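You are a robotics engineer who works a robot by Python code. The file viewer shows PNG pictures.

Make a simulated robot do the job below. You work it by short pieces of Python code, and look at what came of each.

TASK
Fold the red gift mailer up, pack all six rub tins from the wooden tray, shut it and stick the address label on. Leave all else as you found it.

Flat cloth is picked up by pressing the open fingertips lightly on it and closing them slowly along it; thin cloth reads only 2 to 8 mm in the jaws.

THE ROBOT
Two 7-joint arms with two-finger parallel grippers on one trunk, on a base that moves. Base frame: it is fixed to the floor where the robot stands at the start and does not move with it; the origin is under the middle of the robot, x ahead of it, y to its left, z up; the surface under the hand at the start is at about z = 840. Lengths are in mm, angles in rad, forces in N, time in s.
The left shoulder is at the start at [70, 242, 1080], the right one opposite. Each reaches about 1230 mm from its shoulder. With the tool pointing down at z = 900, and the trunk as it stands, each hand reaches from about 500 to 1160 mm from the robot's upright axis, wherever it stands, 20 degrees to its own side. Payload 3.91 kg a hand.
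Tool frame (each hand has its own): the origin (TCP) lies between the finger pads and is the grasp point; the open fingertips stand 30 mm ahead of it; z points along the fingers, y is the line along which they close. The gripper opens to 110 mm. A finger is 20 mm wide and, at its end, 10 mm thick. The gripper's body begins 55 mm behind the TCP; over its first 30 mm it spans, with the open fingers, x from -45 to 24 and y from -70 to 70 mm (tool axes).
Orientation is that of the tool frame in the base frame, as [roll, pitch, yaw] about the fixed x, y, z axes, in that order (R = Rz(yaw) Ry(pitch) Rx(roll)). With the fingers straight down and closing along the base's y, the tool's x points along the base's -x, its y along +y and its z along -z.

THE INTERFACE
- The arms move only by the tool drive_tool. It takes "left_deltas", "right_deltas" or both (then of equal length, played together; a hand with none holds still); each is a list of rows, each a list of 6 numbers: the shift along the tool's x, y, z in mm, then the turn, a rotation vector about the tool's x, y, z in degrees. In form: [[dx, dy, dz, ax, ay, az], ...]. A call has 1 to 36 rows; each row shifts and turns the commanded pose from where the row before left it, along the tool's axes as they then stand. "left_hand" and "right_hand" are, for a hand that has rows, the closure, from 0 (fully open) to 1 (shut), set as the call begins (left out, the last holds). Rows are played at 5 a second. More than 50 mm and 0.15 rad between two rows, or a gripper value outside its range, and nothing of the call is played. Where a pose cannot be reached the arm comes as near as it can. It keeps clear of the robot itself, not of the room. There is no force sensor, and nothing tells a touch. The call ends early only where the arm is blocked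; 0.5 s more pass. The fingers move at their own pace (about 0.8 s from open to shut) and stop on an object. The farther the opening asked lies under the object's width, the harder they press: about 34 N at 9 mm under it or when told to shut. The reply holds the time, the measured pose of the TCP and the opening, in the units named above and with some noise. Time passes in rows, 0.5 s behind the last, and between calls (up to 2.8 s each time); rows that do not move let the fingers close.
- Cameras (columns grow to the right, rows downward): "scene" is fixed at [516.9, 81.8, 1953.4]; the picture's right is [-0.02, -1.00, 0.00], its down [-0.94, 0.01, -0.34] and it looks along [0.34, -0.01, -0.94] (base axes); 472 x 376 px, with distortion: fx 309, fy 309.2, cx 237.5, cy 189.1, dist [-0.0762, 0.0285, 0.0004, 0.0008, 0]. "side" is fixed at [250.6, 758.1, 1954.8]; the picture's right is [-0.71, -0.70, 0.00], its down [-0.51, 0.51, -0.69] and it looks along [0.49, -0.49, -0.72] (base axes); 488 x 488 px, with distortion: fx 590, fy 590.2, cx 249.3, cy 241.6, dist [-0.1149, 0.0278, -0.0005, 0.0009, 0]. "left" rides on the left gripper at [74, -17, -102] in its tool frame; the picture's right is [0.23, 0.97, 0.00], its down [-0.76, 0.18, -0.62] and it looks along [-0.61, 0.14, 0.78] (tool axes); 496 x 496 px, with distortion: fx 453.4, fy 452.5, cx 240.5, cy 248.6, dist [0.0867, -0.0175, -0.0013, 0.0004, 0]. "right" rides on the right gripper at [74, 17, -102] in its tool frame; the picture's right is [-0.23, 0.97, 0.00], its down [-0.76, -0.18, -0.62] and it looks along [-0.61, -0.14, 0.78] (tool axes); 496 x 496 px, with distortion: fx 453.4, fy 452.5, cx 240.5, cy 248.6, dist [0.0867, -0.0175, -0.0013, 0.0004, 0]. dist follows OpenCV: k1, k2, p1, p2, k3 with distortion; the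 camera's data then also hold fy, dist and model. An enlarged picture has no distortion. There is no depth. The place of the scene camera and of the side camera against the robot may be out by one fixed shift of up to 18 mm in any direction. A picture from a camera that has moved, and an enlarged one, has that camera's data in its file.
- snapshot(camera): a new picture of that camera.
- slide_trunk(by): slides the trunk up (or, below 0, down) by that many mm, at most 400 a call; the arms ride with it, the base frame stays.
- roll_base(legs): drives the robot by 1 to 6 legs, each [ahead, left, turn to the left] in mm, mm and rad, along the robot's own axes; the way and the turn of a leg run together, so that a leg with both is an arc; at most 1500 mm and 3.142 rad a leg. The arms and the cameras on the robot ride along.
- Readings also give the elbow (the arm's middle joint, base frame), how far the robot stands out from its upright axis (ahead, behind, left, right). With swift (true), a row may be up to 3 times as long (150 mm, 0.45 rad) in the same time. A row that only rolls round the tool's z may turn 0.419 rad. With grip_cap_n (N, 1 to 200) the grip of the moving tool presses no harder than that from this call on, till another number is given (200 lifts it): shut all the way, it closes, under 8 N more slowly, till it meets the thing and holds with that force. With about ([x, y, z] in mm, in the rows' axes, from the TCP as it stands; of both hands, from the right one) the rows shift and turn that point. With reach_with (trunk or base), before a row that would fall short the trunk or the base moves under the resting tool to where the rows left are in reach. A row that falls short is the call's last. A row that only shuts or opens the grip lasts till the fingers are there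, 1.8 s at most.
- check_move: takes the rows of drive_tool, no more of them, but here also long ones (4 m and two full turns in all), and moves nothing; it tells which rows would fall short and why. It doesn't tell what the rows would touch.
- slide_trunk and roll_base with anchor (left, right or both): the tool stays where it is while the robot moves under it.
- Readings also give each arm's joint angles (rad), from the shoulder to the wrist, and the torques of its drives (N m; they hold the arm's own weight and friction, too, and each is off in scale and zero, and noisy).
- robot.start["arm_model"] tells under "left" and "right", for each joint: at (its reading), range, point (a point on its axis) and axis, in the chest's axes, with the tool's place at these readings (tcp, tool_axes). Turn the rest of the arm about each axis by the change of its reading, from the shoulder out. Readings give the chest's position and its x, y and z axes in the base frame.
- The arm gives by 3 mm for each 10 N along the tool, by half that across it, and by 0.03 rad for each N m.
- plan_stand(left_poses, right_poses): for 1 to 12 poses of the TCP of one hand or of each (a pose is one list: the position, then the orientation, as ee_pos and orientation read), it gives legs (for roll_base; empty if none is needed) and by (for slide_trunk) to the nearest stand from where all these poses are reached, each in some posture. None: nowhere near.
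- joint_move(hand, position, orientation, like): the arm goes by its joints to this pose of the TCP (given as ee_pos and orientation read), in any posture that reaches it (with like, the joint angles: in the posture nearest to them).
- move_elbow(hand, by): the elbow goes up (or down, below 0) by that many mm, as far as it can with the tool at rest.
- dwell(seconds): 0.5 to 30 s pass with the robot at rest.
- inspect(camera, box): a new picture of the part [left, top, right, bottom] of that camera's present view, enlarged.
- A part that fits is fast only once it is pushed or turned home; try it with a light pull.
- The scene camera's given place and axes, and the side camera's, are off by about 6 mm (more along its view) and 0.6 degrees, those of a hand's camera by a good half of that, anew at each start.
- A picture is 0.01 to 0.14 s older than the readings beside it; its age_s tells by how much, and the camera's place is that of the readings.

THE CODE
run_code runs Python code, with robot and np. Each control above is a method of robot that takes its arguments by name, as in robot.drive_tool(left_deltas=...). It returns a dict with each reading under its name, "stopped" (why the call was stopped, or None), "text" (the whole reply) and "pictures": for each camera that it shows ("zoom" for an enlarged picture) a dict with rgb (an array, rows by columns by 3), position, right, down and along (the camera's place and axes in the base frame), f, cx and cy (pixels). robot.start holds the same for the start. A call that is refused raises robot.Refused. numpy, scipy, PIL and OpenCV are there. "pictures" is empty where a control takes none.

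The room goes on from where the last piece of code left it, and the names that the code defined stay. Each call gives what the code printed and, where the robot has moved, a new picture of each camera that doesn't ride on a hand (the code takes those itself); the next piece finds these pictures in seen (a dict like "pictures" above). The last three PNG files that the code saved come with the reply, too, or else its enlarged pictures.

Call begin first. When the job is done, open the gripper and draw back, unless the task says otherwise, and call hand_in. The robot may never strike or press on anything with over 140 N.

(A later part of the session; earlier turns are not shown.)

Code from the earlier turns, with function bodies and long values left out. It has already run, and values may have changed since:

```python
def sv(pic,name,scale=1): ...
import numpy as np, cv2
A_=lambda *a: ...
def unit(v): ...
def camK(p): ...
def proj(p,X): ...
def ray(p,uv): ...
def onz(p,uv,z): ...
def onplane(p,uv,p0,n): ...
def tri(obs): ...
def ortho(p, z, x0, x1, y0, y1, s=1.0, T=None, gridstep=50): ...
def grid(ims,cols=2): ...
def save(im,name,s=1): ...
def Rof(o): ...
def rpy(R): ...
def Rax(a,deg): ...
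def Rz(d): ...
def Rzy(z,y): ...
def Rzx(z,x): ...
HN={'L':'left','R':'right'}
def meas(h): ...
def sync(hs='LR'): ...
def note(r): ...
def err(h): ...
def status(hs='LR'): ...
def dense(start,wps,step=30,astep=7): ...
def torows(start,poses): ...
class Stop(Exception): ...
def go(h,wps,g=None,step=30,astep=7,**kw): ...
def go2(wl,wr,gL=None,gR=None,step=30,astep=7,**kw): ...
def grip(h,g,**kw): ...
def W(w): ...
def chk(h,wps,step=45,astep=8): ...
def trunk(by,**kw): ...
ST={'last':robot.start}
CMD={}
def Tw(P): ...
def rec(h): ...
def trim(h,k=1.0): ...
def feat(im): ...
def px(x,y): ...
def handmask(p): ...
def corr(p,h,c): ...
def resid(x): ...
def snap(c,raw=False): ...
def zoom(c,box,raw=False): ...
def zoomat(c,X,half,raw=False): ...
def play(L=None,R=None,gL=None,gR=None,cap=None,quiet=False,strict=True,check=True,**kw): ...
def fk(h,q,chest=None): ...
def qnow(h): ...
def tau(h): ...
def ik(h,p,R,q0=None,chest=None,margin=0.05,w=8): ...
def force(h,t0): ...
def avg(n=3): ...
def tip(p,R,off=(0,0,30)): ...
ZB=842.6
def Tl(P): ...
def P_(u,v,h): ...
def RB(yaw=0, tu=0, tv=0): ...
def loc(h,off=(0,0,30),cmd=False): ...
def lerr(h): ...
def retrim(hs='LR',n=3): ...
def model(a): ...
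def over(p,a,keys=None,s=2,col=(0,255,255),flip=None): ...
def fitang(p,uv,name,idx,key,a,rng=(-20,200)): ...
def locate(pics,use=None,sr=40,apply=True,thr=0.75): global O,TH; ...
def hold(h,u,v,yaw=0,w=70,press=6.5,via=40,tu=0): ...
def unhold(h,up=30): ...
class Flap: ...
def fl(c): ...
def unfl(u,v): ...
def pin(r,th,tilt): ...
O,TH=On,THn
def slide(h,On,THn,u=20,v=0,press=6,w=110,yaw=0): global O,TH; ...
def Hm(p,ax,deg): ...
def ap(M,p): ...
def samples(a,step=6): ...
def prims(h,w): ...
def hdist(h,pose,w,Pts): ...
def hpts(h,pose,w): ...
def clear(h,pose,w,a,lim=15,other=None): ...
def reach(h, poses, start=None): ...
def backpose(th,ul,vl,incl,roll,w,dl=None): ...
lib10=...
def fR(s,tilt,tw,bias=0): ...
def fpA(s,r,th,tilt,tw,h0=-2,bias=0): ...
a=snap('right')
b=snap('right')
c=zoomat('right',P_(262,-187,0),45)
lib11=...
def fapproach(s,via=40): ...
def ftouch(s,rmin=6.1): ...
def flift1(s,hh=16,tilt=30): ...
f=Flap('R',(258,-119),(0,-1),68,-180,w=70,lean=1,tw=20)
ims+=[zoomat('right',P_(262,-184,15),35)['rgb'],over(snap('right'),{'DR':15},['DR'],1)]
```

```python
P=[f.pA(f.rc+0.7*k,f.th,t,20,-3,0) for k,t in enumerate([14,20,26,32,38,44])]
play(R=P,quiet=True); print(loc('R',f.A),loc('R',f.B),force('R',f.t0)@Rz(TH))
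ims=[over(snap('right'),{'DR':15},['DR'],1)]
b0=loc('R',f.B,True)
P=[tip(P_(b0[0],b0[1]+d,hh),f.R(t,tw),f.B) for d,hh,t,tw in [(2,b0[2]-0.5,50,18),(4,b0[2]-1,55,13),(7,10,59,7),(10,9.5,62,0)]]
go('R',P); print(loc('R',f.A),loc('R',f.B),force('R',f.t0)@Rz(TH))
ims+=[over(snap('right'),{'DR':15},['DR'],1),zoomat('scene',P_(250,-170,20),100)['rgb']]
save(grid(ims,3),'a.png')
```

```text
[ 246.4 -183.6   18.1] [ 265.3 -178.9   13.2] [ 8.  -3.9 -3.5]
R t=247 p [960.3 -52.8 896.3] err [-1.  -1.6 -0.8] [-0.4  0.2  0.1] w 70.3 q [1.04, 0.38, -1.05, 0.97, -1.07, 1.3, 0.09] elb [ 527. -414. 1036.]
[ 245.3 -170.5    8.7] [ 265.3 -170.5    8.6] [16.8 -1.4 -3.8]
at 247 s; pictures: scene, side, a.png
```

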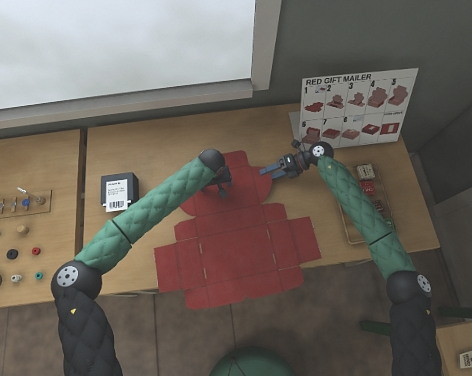

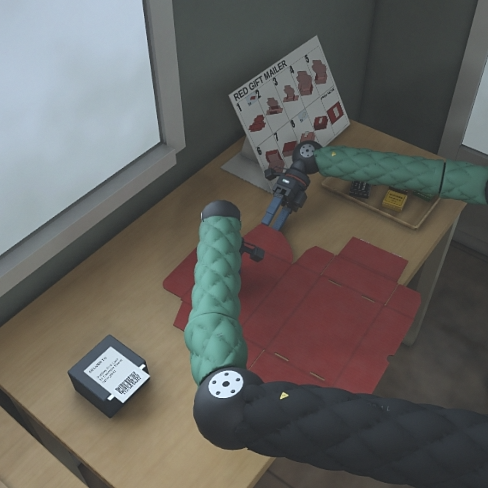

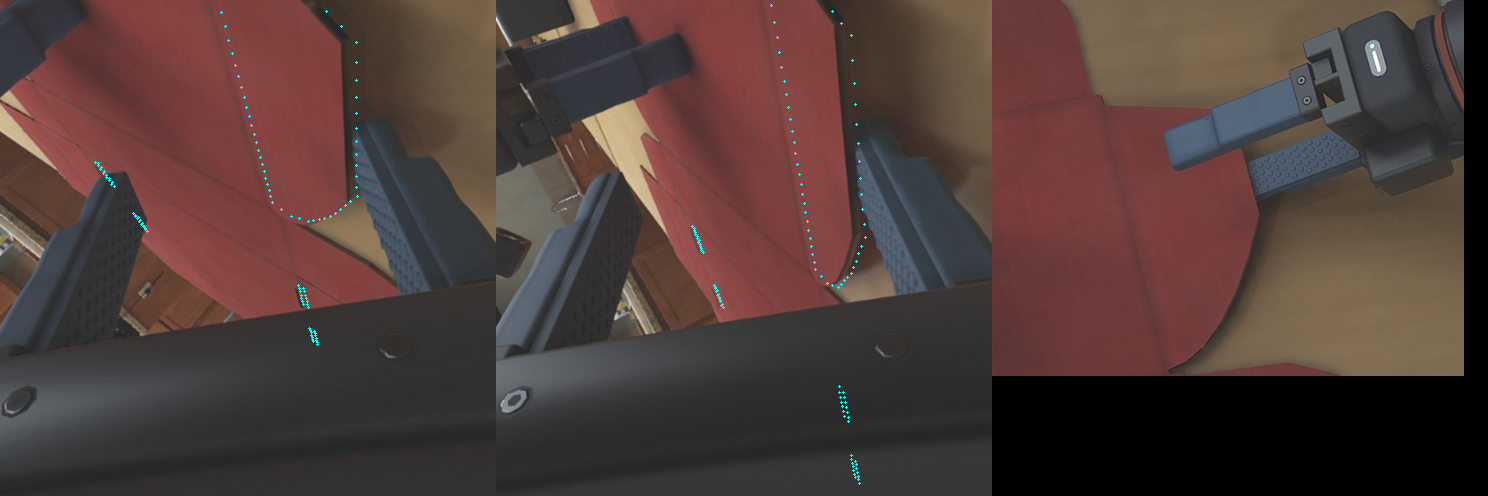

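```python
c=[A_(1076,-177,840),A_(1119,-587,840),A_(1276,-580,1092),A_(1231,-160,1092)]
CARD=np.array([(c[0]*(1-s)+c[1]*s)*(1-t)+(c[3]*(1-s)+c[2]*s)*t for s in np.linspace(0,1,40) for t in np.linspace(0,1,30)])
def dcard(h,pose,w): d=hdist(h,pose,w,CARD); k=min(d,key=d.get); return '%s %.0f'%(k,d[k])
print(dcard('R',meas('R'),70))
unhold('L',50)
RL_=RB(0,52,0); OFh=(10,0,30)
go('L',[tip(P_(100,20,90),RB()),tip(P_(-38,-5,40),RL_,OFh),tip(P_(-38,-5,6),RL_,OFh)+(12,),tip(P_(-38,-5,-5),RL_,OFh)+(4,)],g=0)
print(loc('L',OFh),lerr('L'))
plan=[(3,252,-166,27,3,70),(6,250,-160,24,8,70),(10,246,-150,20,15,70),(15,240,-140,17,22,70),(20,232,-132,15,30,70),(27,224,-127,15,37,70),(35,215,-124,15,45,70),(47,205,-122,15,57,70),(60,200,-122,15,70,70)]
PP=[]
for q in plan:
    pose,a=backpose(*q); PP.append(pose); print(q[0],round(a['lid']),clear('R',pose,70,a,other=('L',meas('L'),110)),dcard('R',pose,70))
print(reach('R',PP+[backpose(90,200,-122,15,95,70)[0],backpose(130,200,-122,15,112,70)[0]]))
```

```text
cam 37
L t=253 p [622.   60.5 869.5] err [0.4 0.7 5.6] [ 0.1 -0.4 -0.1] w 109.8 q [1.25, 0.59, -1.91, 2.21, 0.18, -1.71, 1.97] elb [ 512.  512. 1121.]
[-37.3  -4.5   0.7] [0.5 0.6 5.6]
3 2 f+/DR -6, f+/table 0 cam 43
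6 3 f+/DR -6, f+/table 10 cam 55
10 6 f+/DR -6 cam 72
15 8 f+/DR -6 cam 96
20 10 f+/lid 12, f+/DR -6 cam 123
27 11 f+/lid 7, f+/DR -6 cam 152
35 10 f+/lid 4, f+/DR -6 hous 179
47 10 f+/lid 2, f+/DR -6, body/DR 13 ball 209
60 10 f+/lid 2, f+/DR -4, body/DR 12 hous 228
every row is in reach
at 253 s; pictures: scene, side
```

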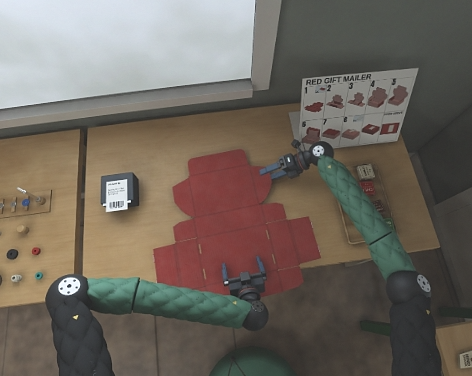

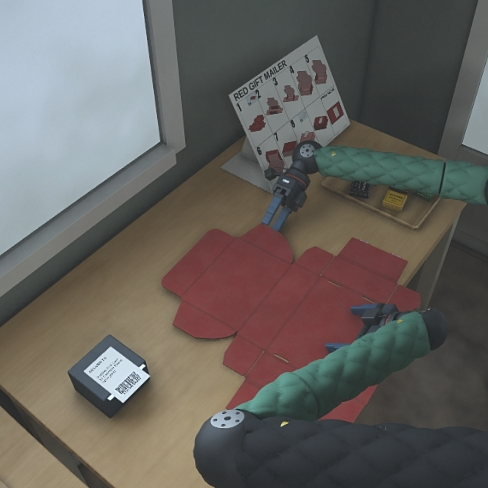

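```python
def forearm(h,a,pose=None):
    p,R=meas(h) if pose is None else pose; w=p+R@[0,0,-190]; e=np.array(ST['last'][HN[h]+'_elbow']); seg=np.linspace(w,e,30)
    Pts=np.vstack(list(samples(a).values())); return np.linalg.norm(Pts[:,None]-seg[None],axis=2).min()
print(forearm('L',{'B':130,'lid':15}))
r=note(robot.move_elbow(hand='left',by=-150)); print(r['stopped']); status('L'); print(forearm('L',{'B':130,'lid':15}))
go('R',PP[1:5],step=10)
ims=[over(snap('left'),{'B':20,'lid':10},['B','lid','DR'],1,flip=1)]
go('R',PP[5:],step=12); print(lerr('L'))
ims+=[over(snap('left'),{'B':60,'lid':10},['B','lid','DR'],1,flip=1),over(zoomat('side',P_(100,0,60),260),{'B':60,'lid':10},None,1)]
save(grid(ims,3),'a.png')
```

```text
24.40410435237729
None
L t=254 p [621.5  60.6 869.5] err [-0.1  0.8  5.6] [ 0.2 -0.7 -0.1] w 109.8 q [0.86, 0.63, -1.49, 2.21, -0.02, -1.73, 1.62] elb [419. 531. 984.]
65.06480242206115
R t=257 p [900.3 -38.5 939.6] err [-1.3 -2.   0.5] [-0.6  0.1 -0. ] w 70.5 q [0.91, 0.43, -0.89, 1.19, -0.99, 1.27, -0.37] elb [ 479. -446.  986.]
R t=259 p [805.3 -52.2 962.9] err [-0.6 -2.4 -0.4] [-0.4 -0.1 -0.6] w 70.5 q [0.75, 0.54, -0.78, 1.52, -1.08, 1.21, -0.91] elb [ 413. -499.  947.]
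[0.4 0.2 5.5]
at 259 s; pictures: scene, side, a.png
```

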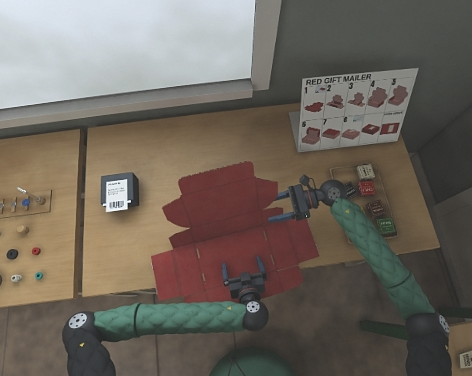

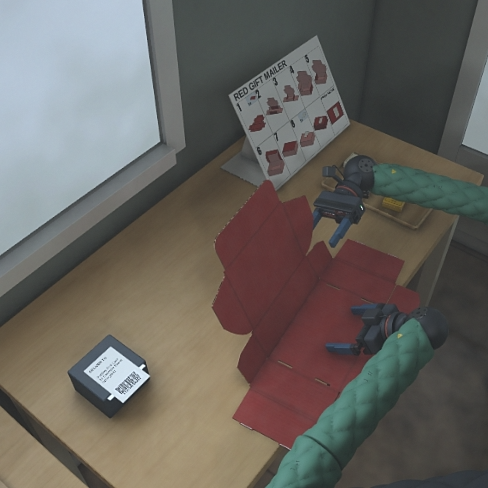

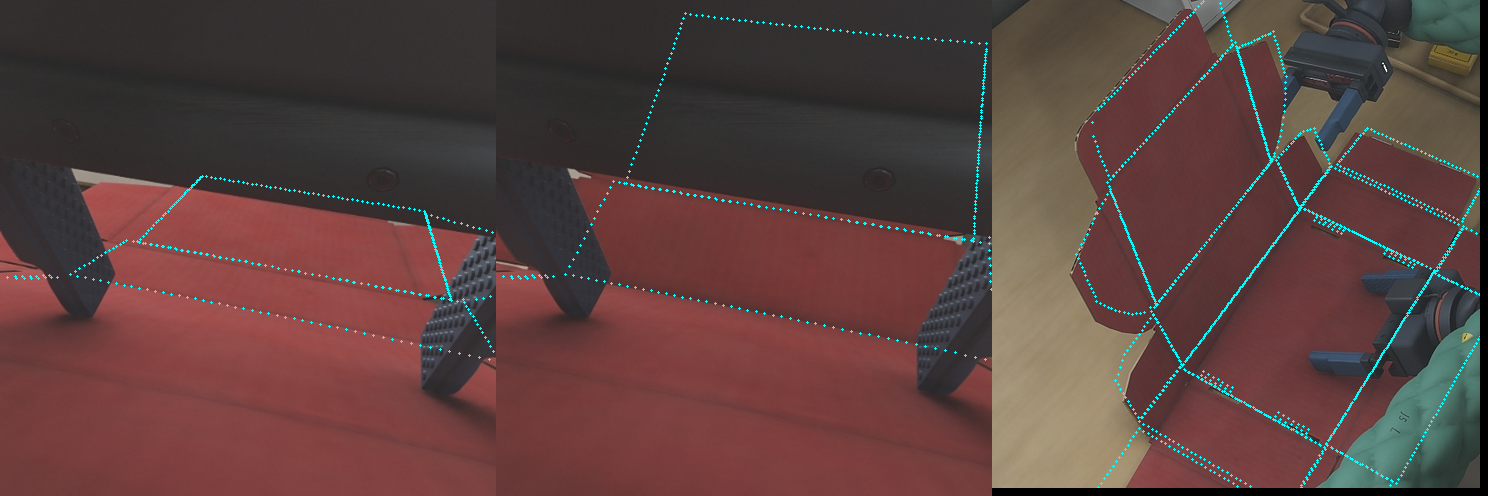

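```python
r=note(robot.move_elbow(hand='right',by=90)); print(r['stopped']); status('R')
USE=[0,1,2,3,6,7,8,9,10,11,12,13,14,15]
p1=zoom('scene',[145,170,330,320]); p2=zoom('side',[200,170,440,470])
locate([p1],use=USE,sr=60); locate([p1,p2],use=USE)
a={'B':62,'lid':8}
save(grid([over(p1,a,None,1),over(p2,a,None,1),over(snap('right'),a,None,1)],3),'a.png')
```

```text
None
R t=260 p [805.3 -51.9 963.8] err [-0.6 -2.1  0.5] [-0.3 -0.1 -0.2] w 70.5 q [0.98, 0.67, -1.17, 1.52, -0.76, 1.01, -1.08] elb [ 449. -553. 1045.]
locate n=11 in=8 shift (-9.0, 10.2) rot 3.39 med 0.43
O [664.3  83.6   0. ] TH 14.42
locate n=17 in=12 shift (0.4, -0.0) rot -0.05 med 0.63
O [664.7  83.7   0. ] TH 14.37
at 260 s; pictures: scene, side, a.png
```

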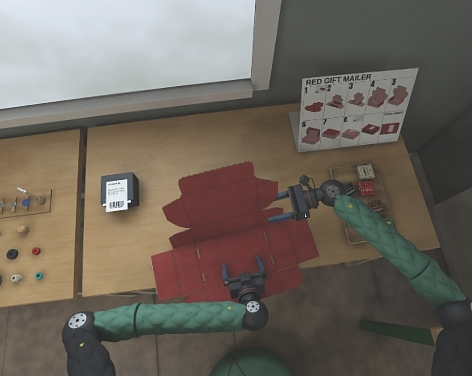

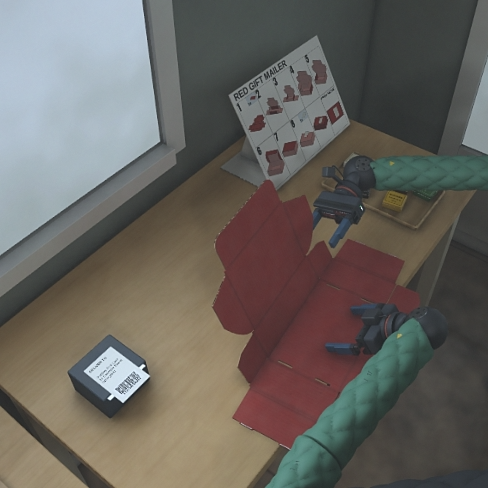

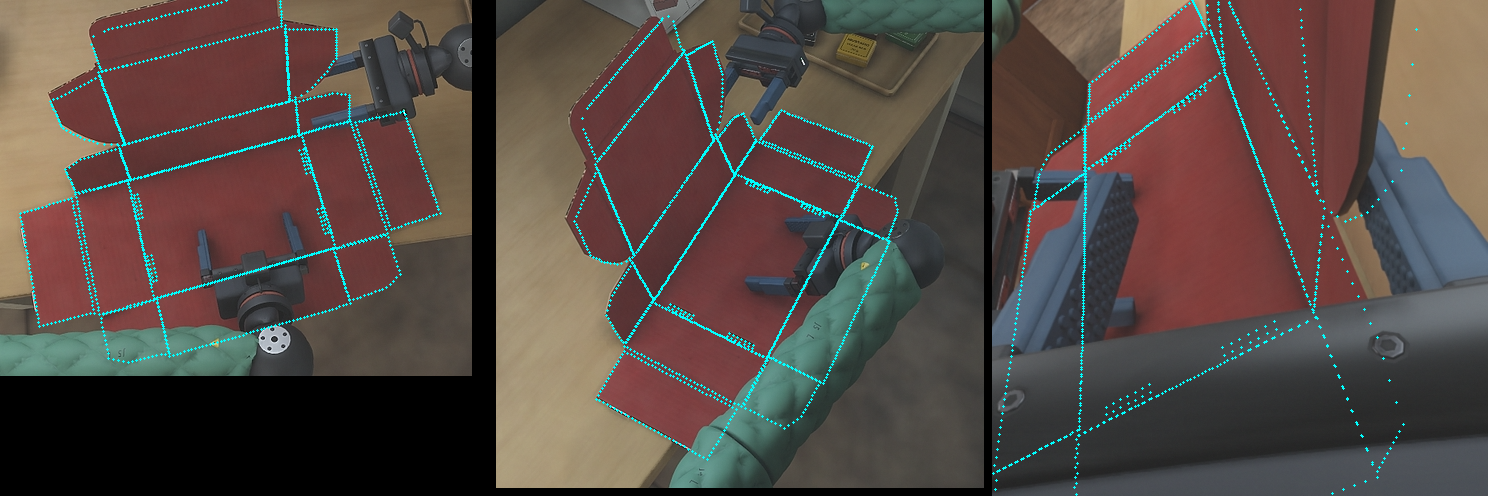

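```python
print(loc('R',(0,35,30)),loc('L',OFh))
plan=[(62,200,-128,15,70,70,5),(66,198,-120,13,74,70,7),(75,196,-118,12,82,70,9),(87,196,-118,12,92,70,10),(100,196,-118,13,100,70,11),(110,196,-118,15,105,70,12),(120,196,-118,15,110,70,13),(130,196,-118,15,115,70,14)]
PP=[]
for q in plan:
    pose,a=backpose(*q); PP.append(pose); print(q[0],clear('R',pose,70,a,other=('L',meas('L'),110)),'| L',clear('L',meas('L'),110,{'B':a['B'],'lid':a['lid'],'F':-60},lim=30),'%.0f'%forearm('L',a))
go('R',PP[:5],step=10); print(lerr('L'))
p1=zoom('scene',[145,170,330,320]); p2=zoom('side',[200,170,440,470])
locate([p1,p2],use=USE)
a={'B':100,'lid':11}
save(grid([over(p1,a,None,1),over(p2,a,None,1),over(snap('right'),a,None,1)],3),'a.png')
```

```text
[ 137.  -142.5  101.8] [-29.  -13.    0.7]
62 f+/lid 7, f+/DR -4 | L f+/floor 2, f-/floor 2, f+/table 3, f-/table 3, cam/table -2 143
66 f+/lid 1, f+/DR -3, body/DR 11 | L f+/floor 2, f-/floor 2, f+/table 3, f-/table 3, cam/table -2 143
75 f+/lid 1, f+/DR -0, body/DR 9 | L f+/floor 2, f-/floor 2, f+/table 3, f-/table 3, cam/table -2 143
87 f+/lid 1, f+/DR 1, body/DR 9 | L f+/floor 2, f-/floor 2, f+/table 3, f-/table 3, cam/table -2 143
100 f+/lid 1, f+/DR -0, body/DR 9 | L f+/floor 2, f-/floor 2, f+/table 3, f-/table 3, cam/table -2 143
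110 f+/lid 0, f+/DR -0, body/DR 9 | L f+/floor 2, f-/floor 2, f+/table 3, f-/table 3, cam/table -2 143
120 f+/lid -0, f+/DR -1, body/DR 10 | L f+/floor 2, f-/floor 2, f+/table 3, f-/table 3, cam/table -2 114
130 f+/lid -0, f+/DR -1, body/DR 11 | L f+/floor 2, f-/floor 2, body/lid 24, neck/lid 28, ball/T 9, neck/T 25, f+/table 3, f-/table 3, cam/table -2 59
R t=263 p [725.7 -55.9 950.8] err [-0.7 -2.  -0.1] [-0.3 -0.  -0.1] w 70.3 q [0.83, 0.72, -1.06, 1.69, -0.82, 1.03, -1.57] elb [ 397. -578. 1007.]
[0.8 0.4 5.5]
locate n=8 in=7 shift (-1.4, 2.0) rot 0.57 med 0.57
O [662.9  85.3   0. ] TH 14.94
at 263 s; pictures: scene, side, a.png
```

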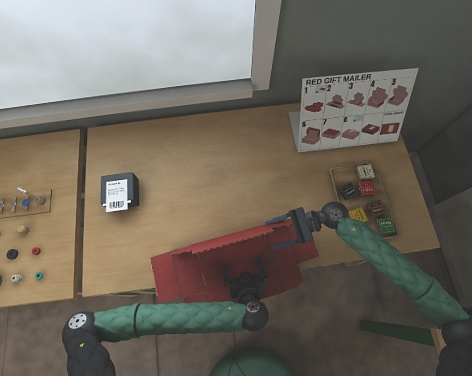

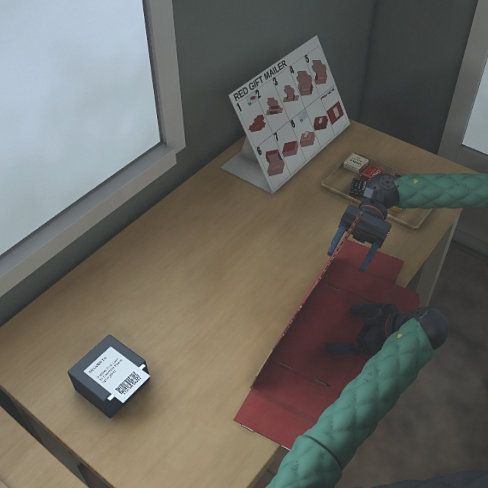

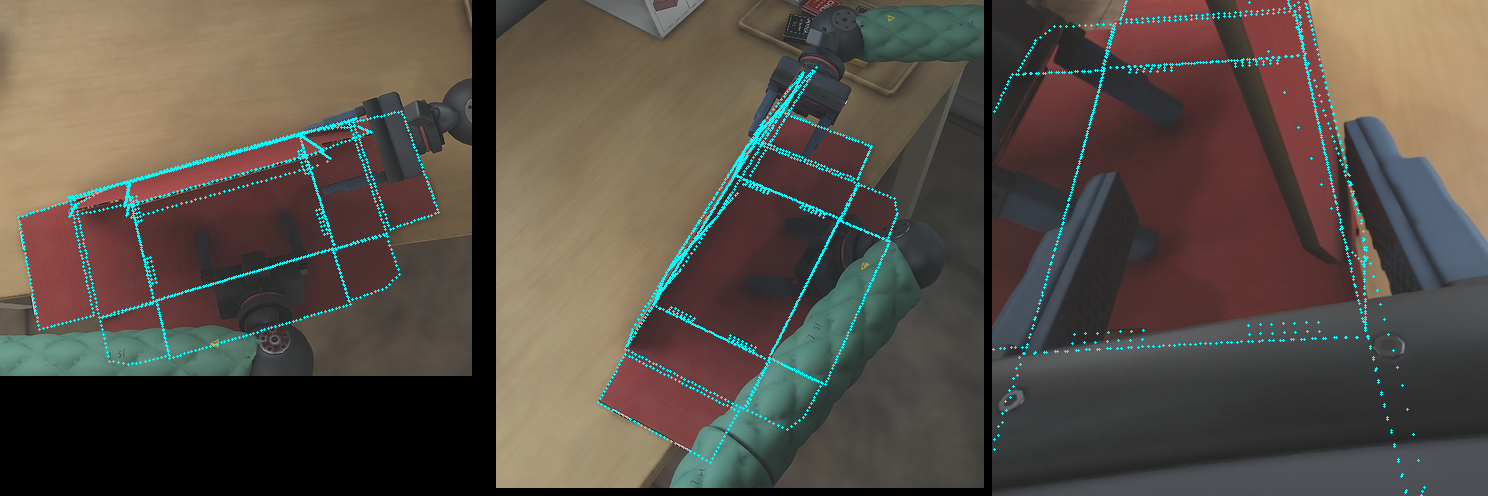

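```python
PP=[backpose(*q)[0] for q in [(110,196,-118,15,105,70,12),(120,196,-118,15,110,70,13),(128,196,-118,15,114,70,13)]]
go('R',PP,step=8); print(lerr('L'))
p2=zoom('side',[200,170,440,470]); locate([p2],use=USE)
ims=[over(p2,{'B':128,'lid':13},None,1)]
go('R',[backpose(*q)[0] for q in [(110,196,-118,15,105,70,10),(90,196,-118,15,92,70,5),(72,196,-122,15,85,70,0)]],step=10)
p1=zoom('scene',[145,170,330,320]); p2=zoom('side',[200,170,440,470])
locate([p1,p2],use=USE)
a={'B':86,'lid':0}
save(grid(ims+[over(p1,a,None,1),over(p2,a,None,1),over(snap('right'),a,None,1)],2),'a.png')
```

```text
R t=265 p [680.6 -67.5 919.5] err [-1.  -1.9  0.5] [-0.2  0.  -0. ] w 70.5 q [0.75, 0.77, -1.05, 1.77, -0.88, 1.01, -1.82] elb [ 365. -598.  992.]
[0.7 0.3 5.5]
locate n=2 in=2 shift (0.3, -0.1) rot -0.04 med 0.22
O [663.2  85.3   0. ] TH 14.91
R t=269 p [783.1 -37.6 957.1] err [-1.2  0.2 -0.8] [-0.3 -0.2 -0.2] w 70.0 q [0.95, 0.65, -1.14, 1.54, -0.8, 1.06, -1.33] elb [ 442. -545. 1031.]
locate n=11 in=7 shift (-0.4, 0.1) rot 0.06 med 1.06
O [662.8  85.3   0. ] TH 14.97
at 269 s; pictures: scene, side, a.png
```

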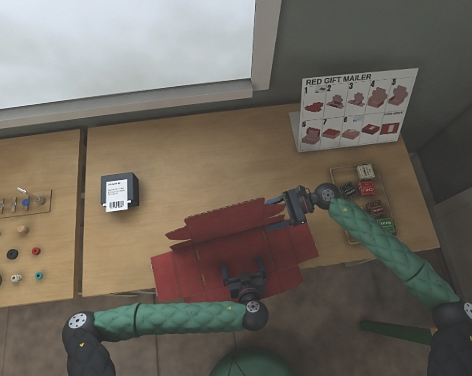

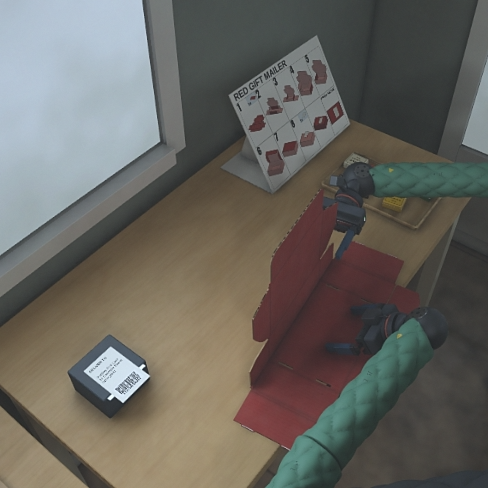

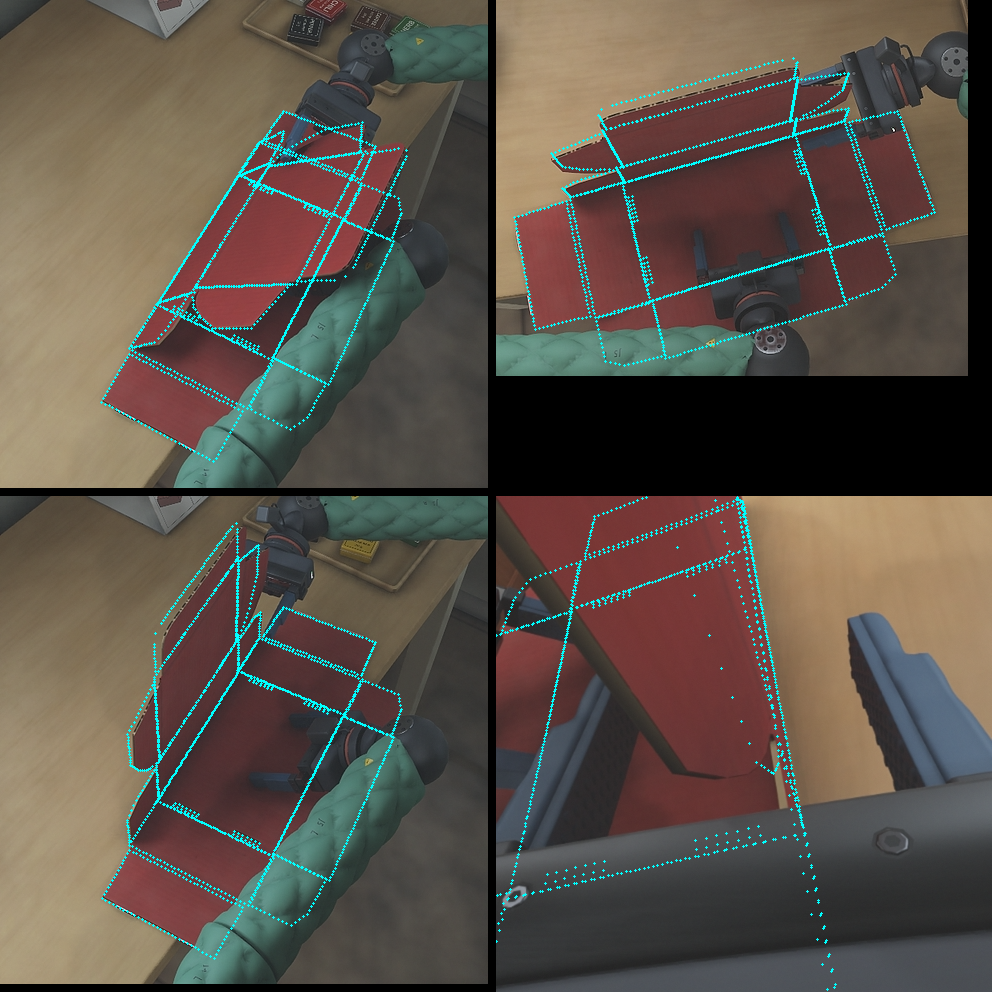

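```python
lib12=r'''
from scipy.ndimage import map_coordinates
def gradimg(p,sig=1.0):
    im=np.log(np.asarray(p['rgb']).astype(np.float32)+12); im=cv2.GaussianBlur(im,(0,0),sig)
    return cv2.Sobel(im,cv2.CV_32F,1,0)/8,cv2.Sobel(im,cv2.CV_32F,0,1)/8
def escore(pics,G,a,names):
    M=model(a); tot=0
    for n in names:
        poly=M[n]; E=[];D=[]
        for i in range(len(poly)):
            q0,q1=poly[i],poly[(i+1)%len(poly)]; k=max(2,int(np.linalg.norm(q1-q0)/4))
            E.append(np.linspace(q0,q1,k)); D.append(np.tile(unit(q1-q0),(k,1)))
        E=np.vstack(E)+[0,0,ZB]; D=np.vstack(D); W0=Tw(E); W1=Tw(E+D)
        for p,(gx,gy) in zip(pics,G):
            u0=proj(p,W0); t=proj(p,W1)-u0; t/=np.linalg.norm(t,axis=1)[:,None]+1e-9
            ok=(u0[:,0]>1)&(u0[:,1]>1)&(u0[:,0]<gx.shape[1]-2)&(u0[:,1]<gx.shape[0]-2)
            if not ok.any(): continue
            mx=u0[ok].astype(np.float32)[None]; t=t[ok]
            sx=cv2.remap(gx,mx[...,0],mx[...,1],cv2.INTER_LINEAR)[0]; sy=cv2.remap(gy,mx[...,0],mx[...,1],cv2.INTER_LINEAR)[0]
            gn=np.linalg.norm(-sx*t[:,1:]+sy*t[:,:1],axis=1); gt=np.linalg.norm(sx*t[:,:1]+sy*t[:,1:],axis=1)
            tot+=np.clip(gn-gt,0,0.08).sum()
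    return tot
CH={'B':['B','BL','BR'],'F':['F','FL','FR'],'lid':['lid','T','DL'],'SL':['SL','IL'],'SR':['SR','IR']}
def fit(pics,a,keys,rng=20,ch={}):
    G=[gradimg(p,1.3) for p in pics]; a=dict(a)
    for k in keys:
        ts=a.get(k,0)+np.arange(-rng,rng+.1,1.0); sc_=[escore(pics,G,dict(a,**{k:t}),ch.get(k,CH.get(k,[k]))) for t in ts]
        a[k]=float(ts[int(np.argmax(sc_))])
    print({k:round(v,1) for k,v in a.items()}); return a
def views(X=None,half=230):
    X=P_(0,0,60) if X is None else X
    return [zoomat('scene',X,half),zoomat('side',X,half)]
def show(pics,a,name='a.png',keys=None,s=1,cols=None,raw=True):
    ims=[over(p,a,keys,s) for p in pics]
    if raw: ims+=[cv2.resize(np.ascontiguousarray(p['rgb']),None,fx=s,fy=s) for p in pics]
    save(grid(ims,cols or len(pics)),name)
'''
open('lib12.py','w').write(lib12); exec(lib12)
pR,RR=CMD['R']
go('R',(pR-RR[:,2]*85+A_(0,0,10),None),quiet=True)
vs=views(P_(80,-60,120),200)+[snap('right')]
AN=fit(vs,{'B':86,'lid':2,'DR':20,'FL':-8},['B','lid','DR','DL','T','BL','BR'],15)
show(vs,AN)
```

```text
{'B': 85.0, 'lid': 4.0, 'DR': 10.0, 'FL': -8, 'DL': 3.0, 'T': 2.0, 'BL': 3.0, 'BR': 3.0}
at 270 s; pictures: scene, side, a.png
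```

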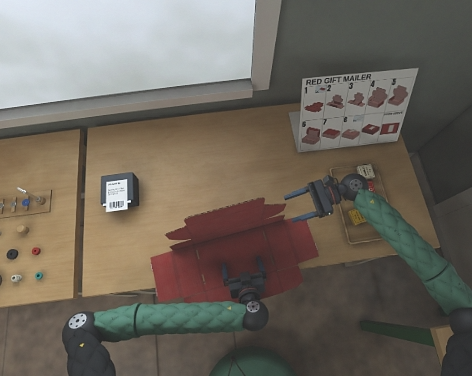

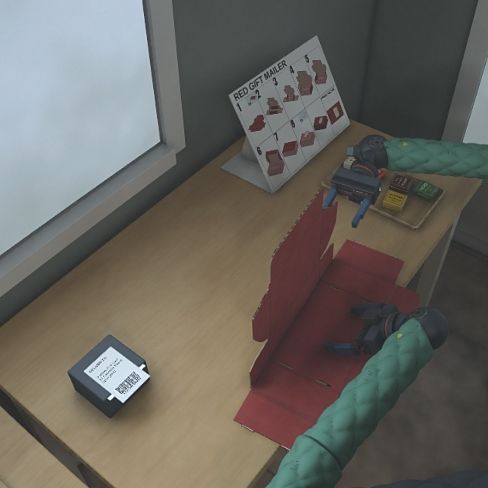

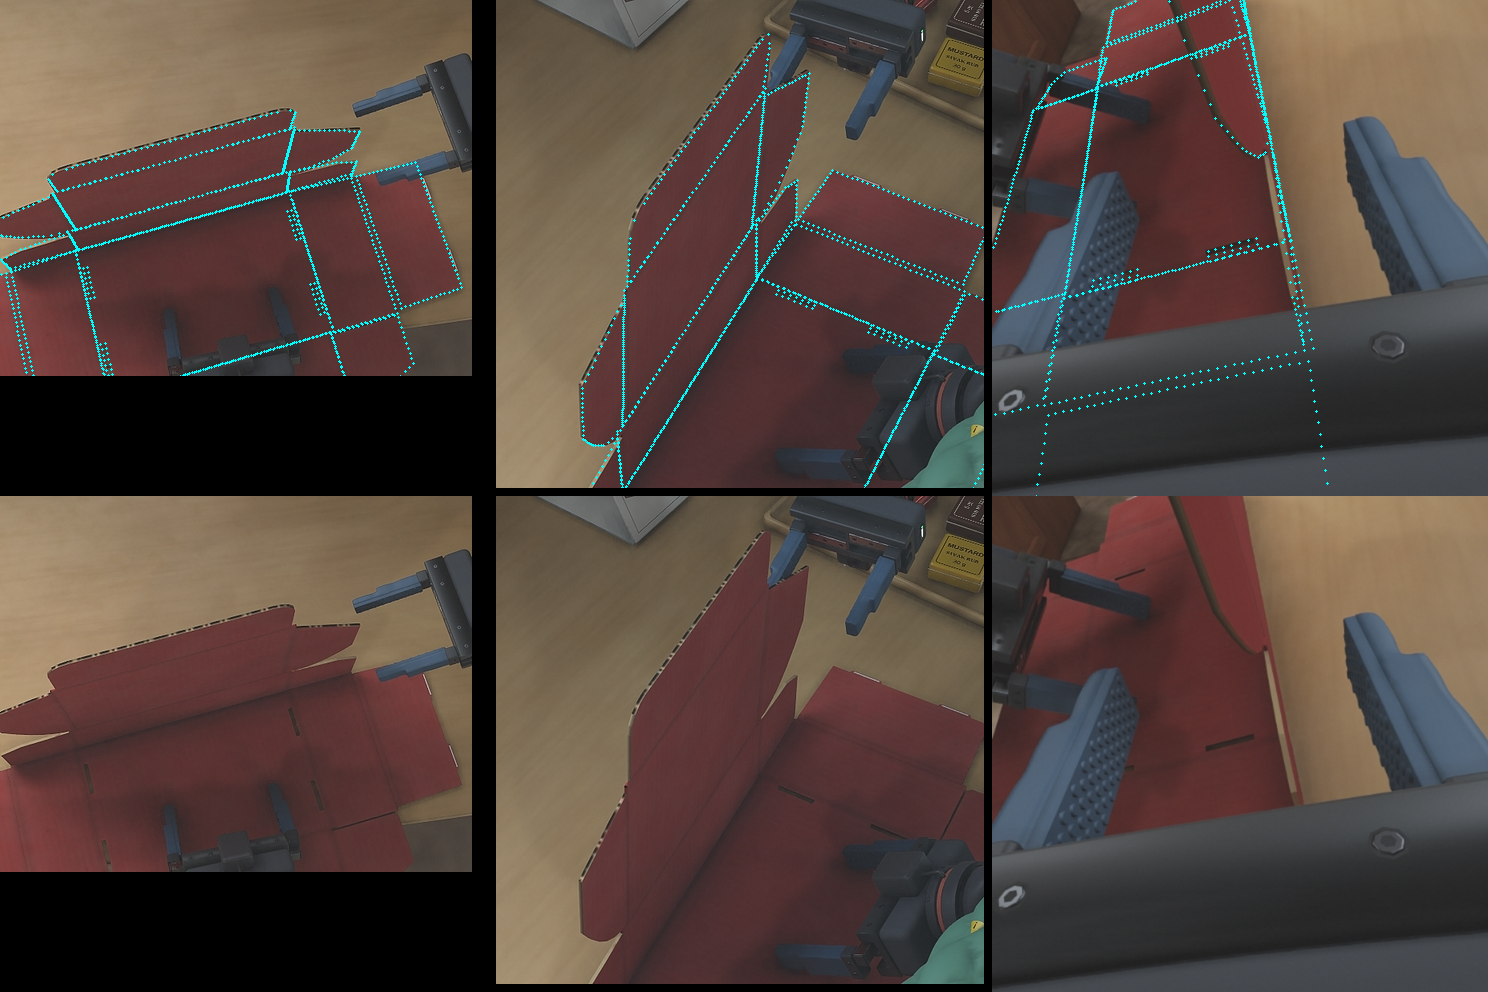

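```python
def lidM(a): return Hm((84.5,0,-1.1),(0,-1,0),a['B'])@Hm((162,0,-1.1),(0,-1,0),a['lid'])
def dustpose(a,s,ang,r,ul=262,incl=10):
    M=lidM(a)@Hm((0,s*119,-1.1),(s,0,0),ang); c=ap(M,(ul,s*(119+r),-1.1))
    i=np.radians(incl); z=M[:3,:3]@A_(-np.sin(i),-s*np.cos(i),0); x=M[:3,:3]@A_(1,0,0)
    return tip(P_(*c),Rz(TH)@Rzx(z,x))
P=[dustpose(AN,-1,10,100),dustpose(AN,-1,10,14)]
print([clear('R',p,40,AN) for p in P],dcard('R',dustpose(AN,-1,-26,14),8))
go('R',P[0],g=W(40),quiet=True); retrim('R',2); go('R',P[1],step=15,quiet=True)
i0=snap('right'); grip('R',W(8),quiet=True)
go('R',[dustpose(AN,-1,t,14) for t in [0,-10,-18,-26]],astep=4); i1=snap('right')
go('R',[dustpose(AN,-1,t,14) for t in [-15,0]],astep=5,quiet=True); grip('R',W(40),quiet=True)
go('R',dustpose(AN,-1,0,100),quiet=True)
vs=views(P_(80,-60,120),200)+[snap('right')]
AN=fit(vs,dict(AN,DR=0),['B','lid','DR','DL','T','BL','BR'],12)
show(vs+[i1],AN,raw=False,cols=2)
```

```text
['', ''] ball 173
trim {'R': array([-1. , -1.6, -1.6])}
R t=276 p [ 811.8  -38.2 1024.1] err [-0.2  0.3  0.5] [-0.1 -0.  -0.2] w 8.6 q [1.07, 0.48, -1.11, 1.26, -0.65, 1.62, -1.52] elb [ 512. -464. 1058.]
{'B': 85.0, 'lid': 3.0, 'DR': 3.0, 'FL': -8, 'DL': 3.0, 'T': 3.0, 'BL': 2.0, 'BR': 3.0}
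at 280 s; pictures: scene, side, a.png
```

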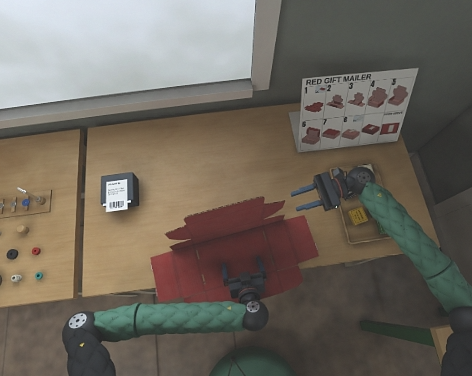

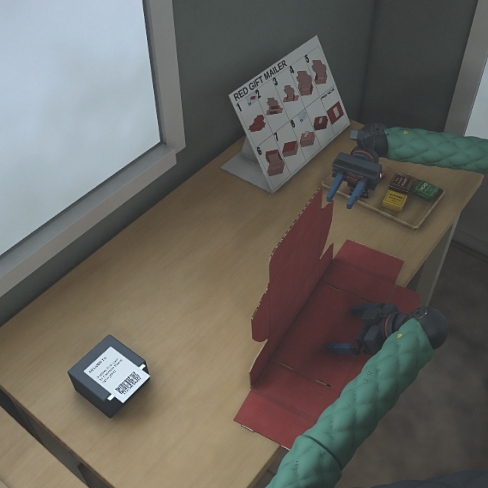

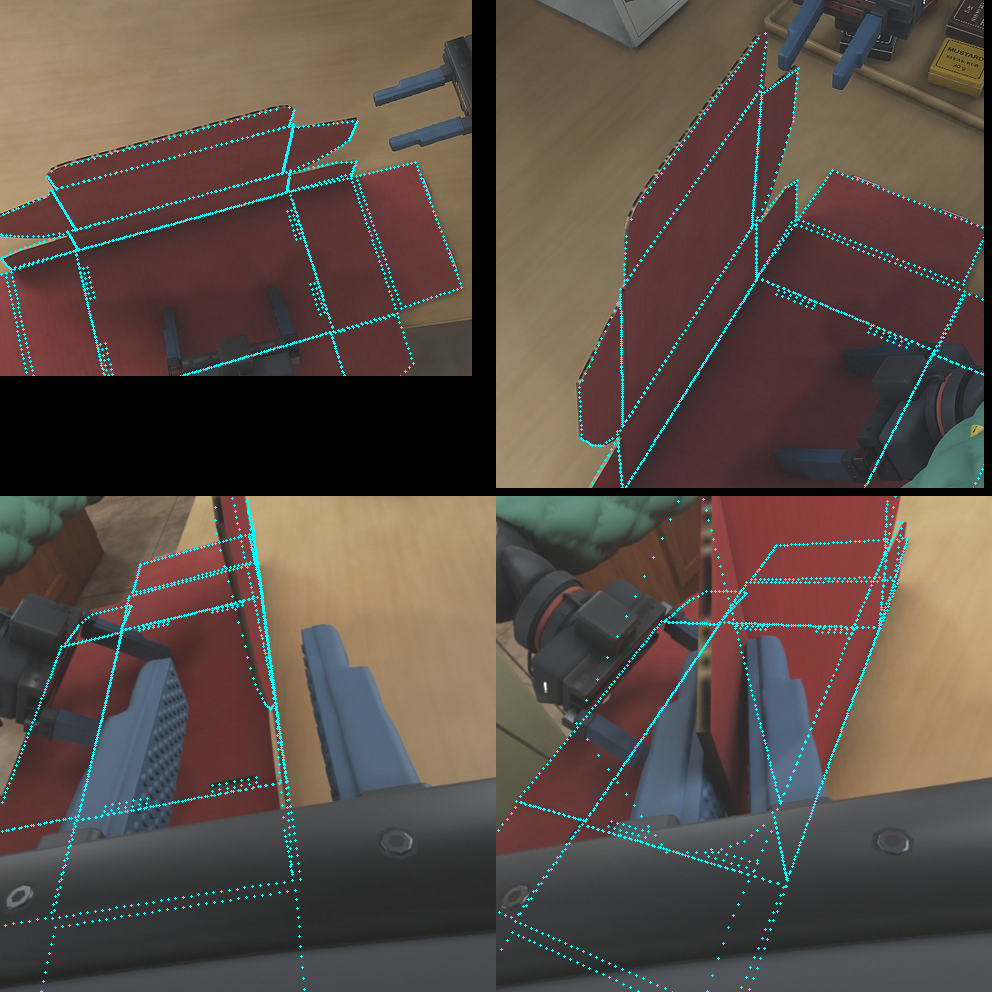

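```python
go('L',[(CMD['L'][0]+A_(0,0,25),None,8),tip(P_(-60,60,90),RB(0,35,0)),tip(P_(-70,200,130),RB(0,10,0))],quiet=True)
r=note(robot.move_elbow(hand='left',by=120)); r=note(robot.move_elbow(hand='right',by=120))
go('R',[tip(P_(0,-250,180),RB(-90,0,45)),tip(P_(-20,-250,160),RB(-45,0,15)),tip(P_(0,-200,130),RB(0,0,0)),tip(P_(8,-60,100),RB())],quiet=True)
retrim('R',2)
hold('R',8,-60,w=70,press=7.5)
locate([zoom('scene',[145,170,330,320]),snap('right')],use=USE)
f=Flap('L',(-84.5,75),(-1,0),77,-90,w=45,lean=1,tw=0)
def pM(f,r,th,tilt,h0=-2.4):
    t=np.radians(th); q=f.c+f.e*r*np.cos(t)
    return tip(P_(q[0],q[1],h0+r*np.sin(t)),f.R(tilt,0),(0,f.sy*f.w/2,30))
pts_=[(100,10,45),(100,-8,45),(69,-15,45),(67,0,45),(66,20,42),(64,40,36),(62,60,28),(62,90,18),(62,110,15),(62,128,15)]
PP=[pM(f,*q) for q in pts_]
for q,p in zip(pts_,PP): print(q,clear('L',p,45,dict(AN,F=max(0,q[1])),other=('R',meas('R'),70)))
print(reach('L',[pM(f,100,50,20)]+PP)); status()
```

```text
trim {'R': array([-0.4,  2.6,  2.3])}
hold R [  7.9 -61.4   1. ] [-0.  -1.4  8.5]
locate n=7 in=4 shift (-0.2, 0.5) rot -0.03 med 0.80
O [662.4  85.8   0. ] TH 14.94
(100, 10, 45) f-/table 9
(100, -8, 45) f-/table -22
(69, -15, 45) f+/F 13, f-/F 6, f+/table 14, f-/table -26
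(67, 0, 45) f-/F -6, f-/table -8
(66, 20, 42) f-/F -4, f-/table 15
(64, 40, 36) f-/F -2
(62, 60, 28) f-/F 0
(62, 90, 18) f-/F 0, body/OTHER 38
(62, 110, 15) f-/F 0, body/OTHER 34
(62, 128, 15) f-/F -0, body/OTHER 34
every row is in reach
L t=296 p [ 539.6  259.6 1001.1] err [ 1.2  0.5 -1. ] [ 0.  -0.2 -0. ] w 109.8 q [1.35, 1.14, -1.56, 2.42, 1.18, -1.51, 1.56] elb [ 322.  716. 1228.]
R t=296 p [686.3  28.1 873.6] err [ 0.3 -1.3  8.5] [-0.   0.  -0.3] w 69.7 q [1.62, 0.38, -2.06, 1.81, -1.64, 1.1, -1.95] elb [ 585. -412. 1296.]
at 296 s; pictures: scene, side, 493_zoom.png
```

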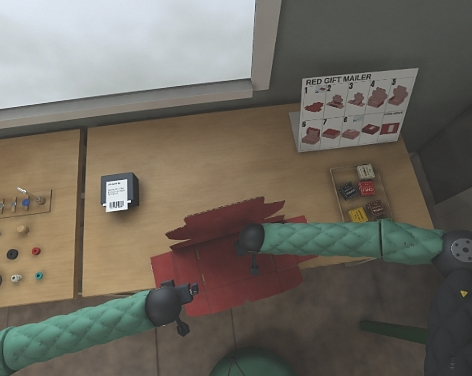

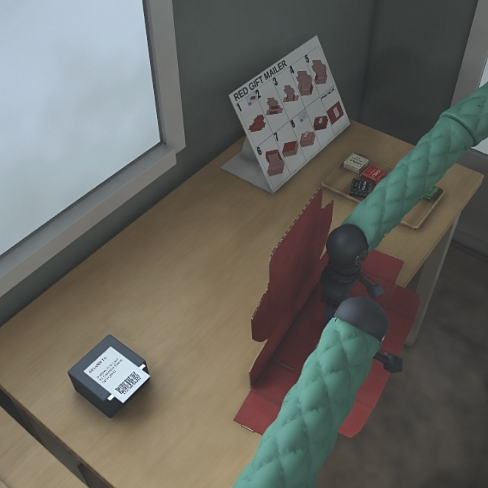

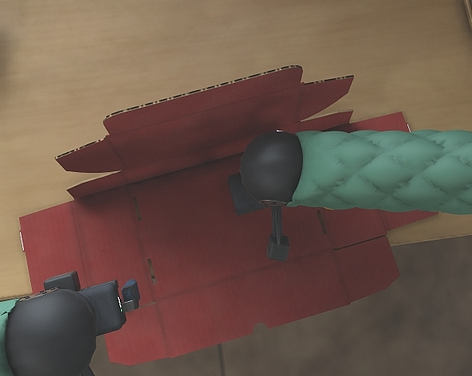

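```python
go('L',[tip(P_(-130,150,130),RB(-45,15,0)),pM(f,110,45,30),PP[0]],g=W(45),quiet=True)
a=retrim('L',2)
go('L',PP[1:3],step=10,quiet=True); i0=snap('left')
go('L',PP[3:7],step=8); i1=snap('left')
vs=views(P_(-40,0,40),230)
save(grid([over(i0,AN,['F','FL'],1),over(i1,dict(AN,F=62),['F','FL'],1)]+[over(v,dict(AN,F=62),None,1) for v in vs]),'a.png')
```

```text
CHECK: left hand would fall short: row 7 (row 7: joint 4 at its end (1 is at the shoulder); short by 7.0 mm and 0.052 rad; another posture of the arm reaches the last pose; with reach_with the robot looks for a place from which the rows are in reach)
Traceback (most recent call last):
  File "code44", line 1, in <module>
    go('L',[tip(P_(-130,150,130),RB(-45,15,0)),pM(f,110,45,30),PP[0]],g=W(45),quiet=True)
    ~~^^^^^^^^^^^^^^^^^^^^^^^^^^^^^^^^^^^^^^^^^^^^^^^^^^^^^^^^^^^^^^^^^^^^^^^^^^^^^^^^^^^
Stop: unreachable
at 296 s; pictures: scene, side
```

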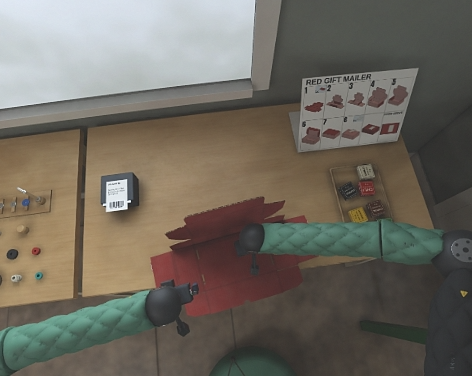

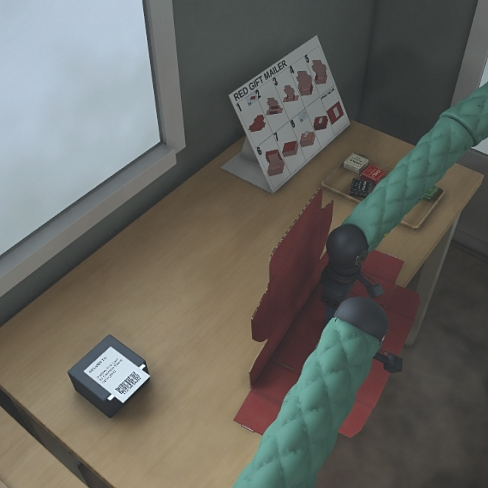

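```python
PP[0]=pM(f,92,8,40); PP[1]=pM(f,90,-10,42)
go('L',[tip(P_(-110,130,90),RB(-50,5,0)),pM(f,95,30,22),PP[0]],g=W(45),quiet=True)
a=retrim('L',2)
go('L',PP[1:3],step=10,quiet=True); i0=snap('left')
go('L',PP[3:7],step=8); i1=snap('left')
vs=views(P_(-40,0,40),230)
save(grid([over(i0,AN,['F','FL'],1),over(i1,dict(AN,F=62),['F','FL'],1)]+[over(v,dict(AN,F=62),None,1) for v in vs]),'a.png')
```

```text
trim {'L': array([0.2, 0.9, 0.7])}
L t=306 p [535.7 131.3 930.9] err [-1.4  1.4 -0. ] [-0.1  0.1  0.3] w 45.2 q [1.41, 0.77, -1.89, 2.42, 0.72, -1.59, 0.44] elb [ 476.  593. 1211.]
at 306 s; pictures: scene, side, a.png
```

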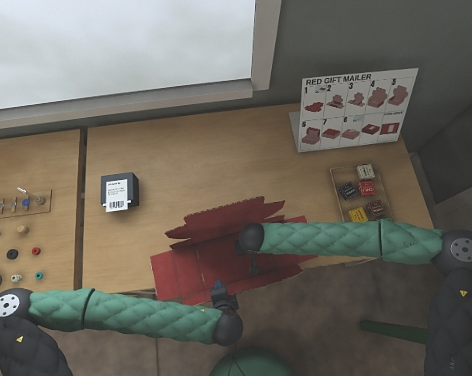

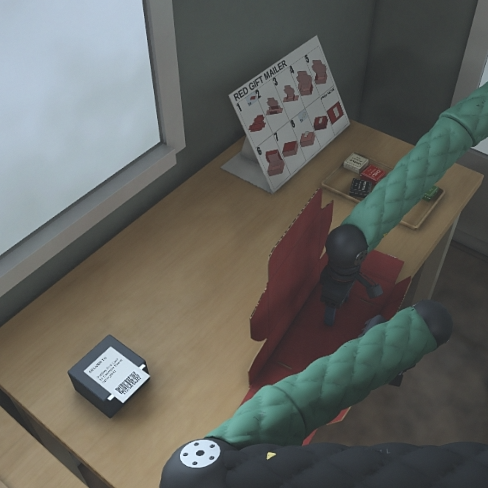

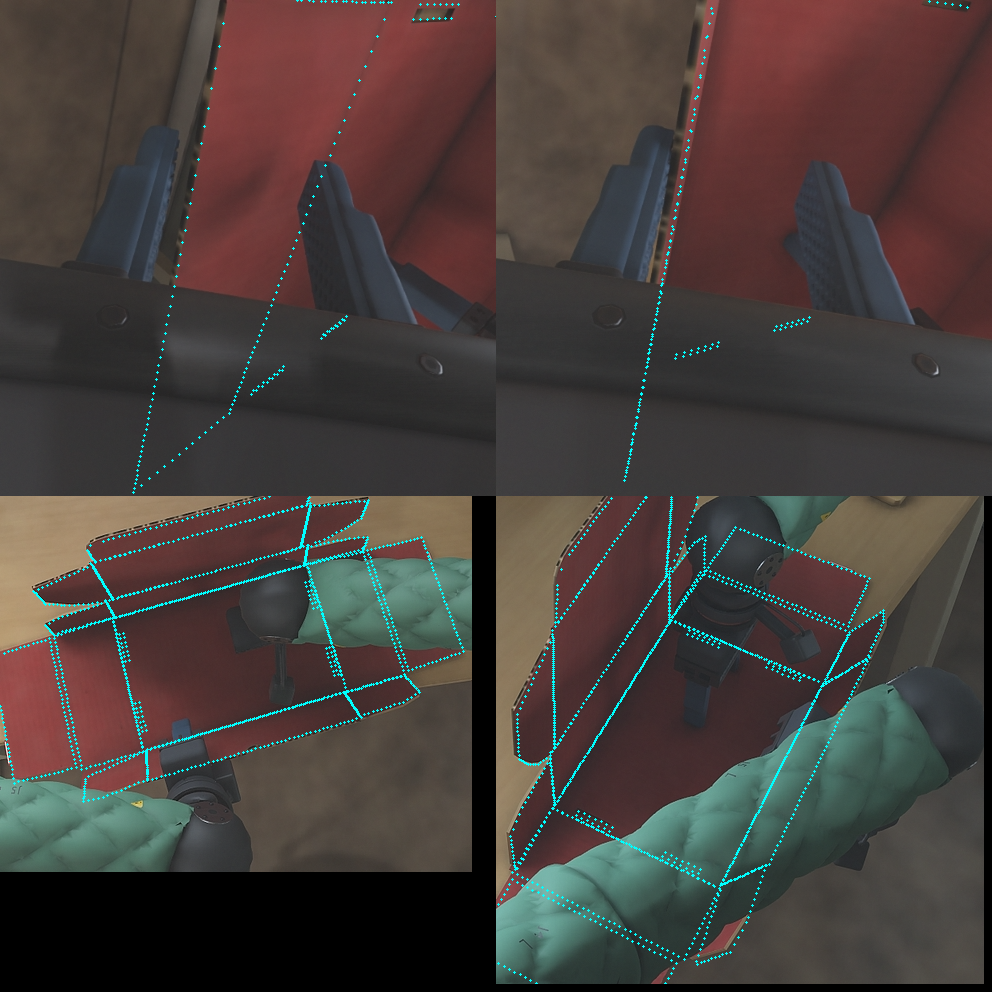

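```python
go('L',[pM(f,*q,h0=-1) for q in [(62,75,22),(62,90,18),(62,105,15),(62,118,15),(62,130,15)]],step=8); i1=snap('left'); v1=zoomat('scene',P_(-40,0,40),230)
go('L',[pM(f,*q) for q in [(62,110,15),(62,90,15),(64,70,15)]],step=10,quiet=True)
i2=snap('left')
go('L',[(CMD['L'][0]+A_(0,0,50),None),tip(P_(-60,330,160),RB(-40,0,0))],quiet=True)
vs=views(P_(0,0,80),260)
locate(vs,use=[0,1,2,3,12,13,14,15])
AN=fit(vs+[i2],dict(AN,F=86),['B','lid','DR','DL','T','BL','BR','F','FL','FR'],12)
save(grid([over(i1,dict(AN,F=130),['F','FL'],1),over(v1,dict(AN,F=130),None,1)]+[over(v,AN,None,1) for v in vs]),'a.png')
```

```text
L t=309 p [612.1 152.  924.6] err [-1.4  1.7  0.7] [-0.3  0.2 -0.1] w 45.3 q [1.45, 0.83, -1.81, 2.23, 1.03, -1.4, 0.18] elb [ 462.  618. 1230.]
locate n=6 in=4 shift (1.9, 0.4) rot -0.46 med 0.46
O [664.2  86.6   0. ] TH 14.49
{'B': 87.0, 'lid': 0.0, 'DR': 0.0, 'FL': -4.0, 'DL': 0.0, 'T': 4.0, 'BL': 2.0, 'BR': 1.0, 'F': 86.0, 'FR': -1.0}
at 314 s; pictures: scene, side, a.png
```

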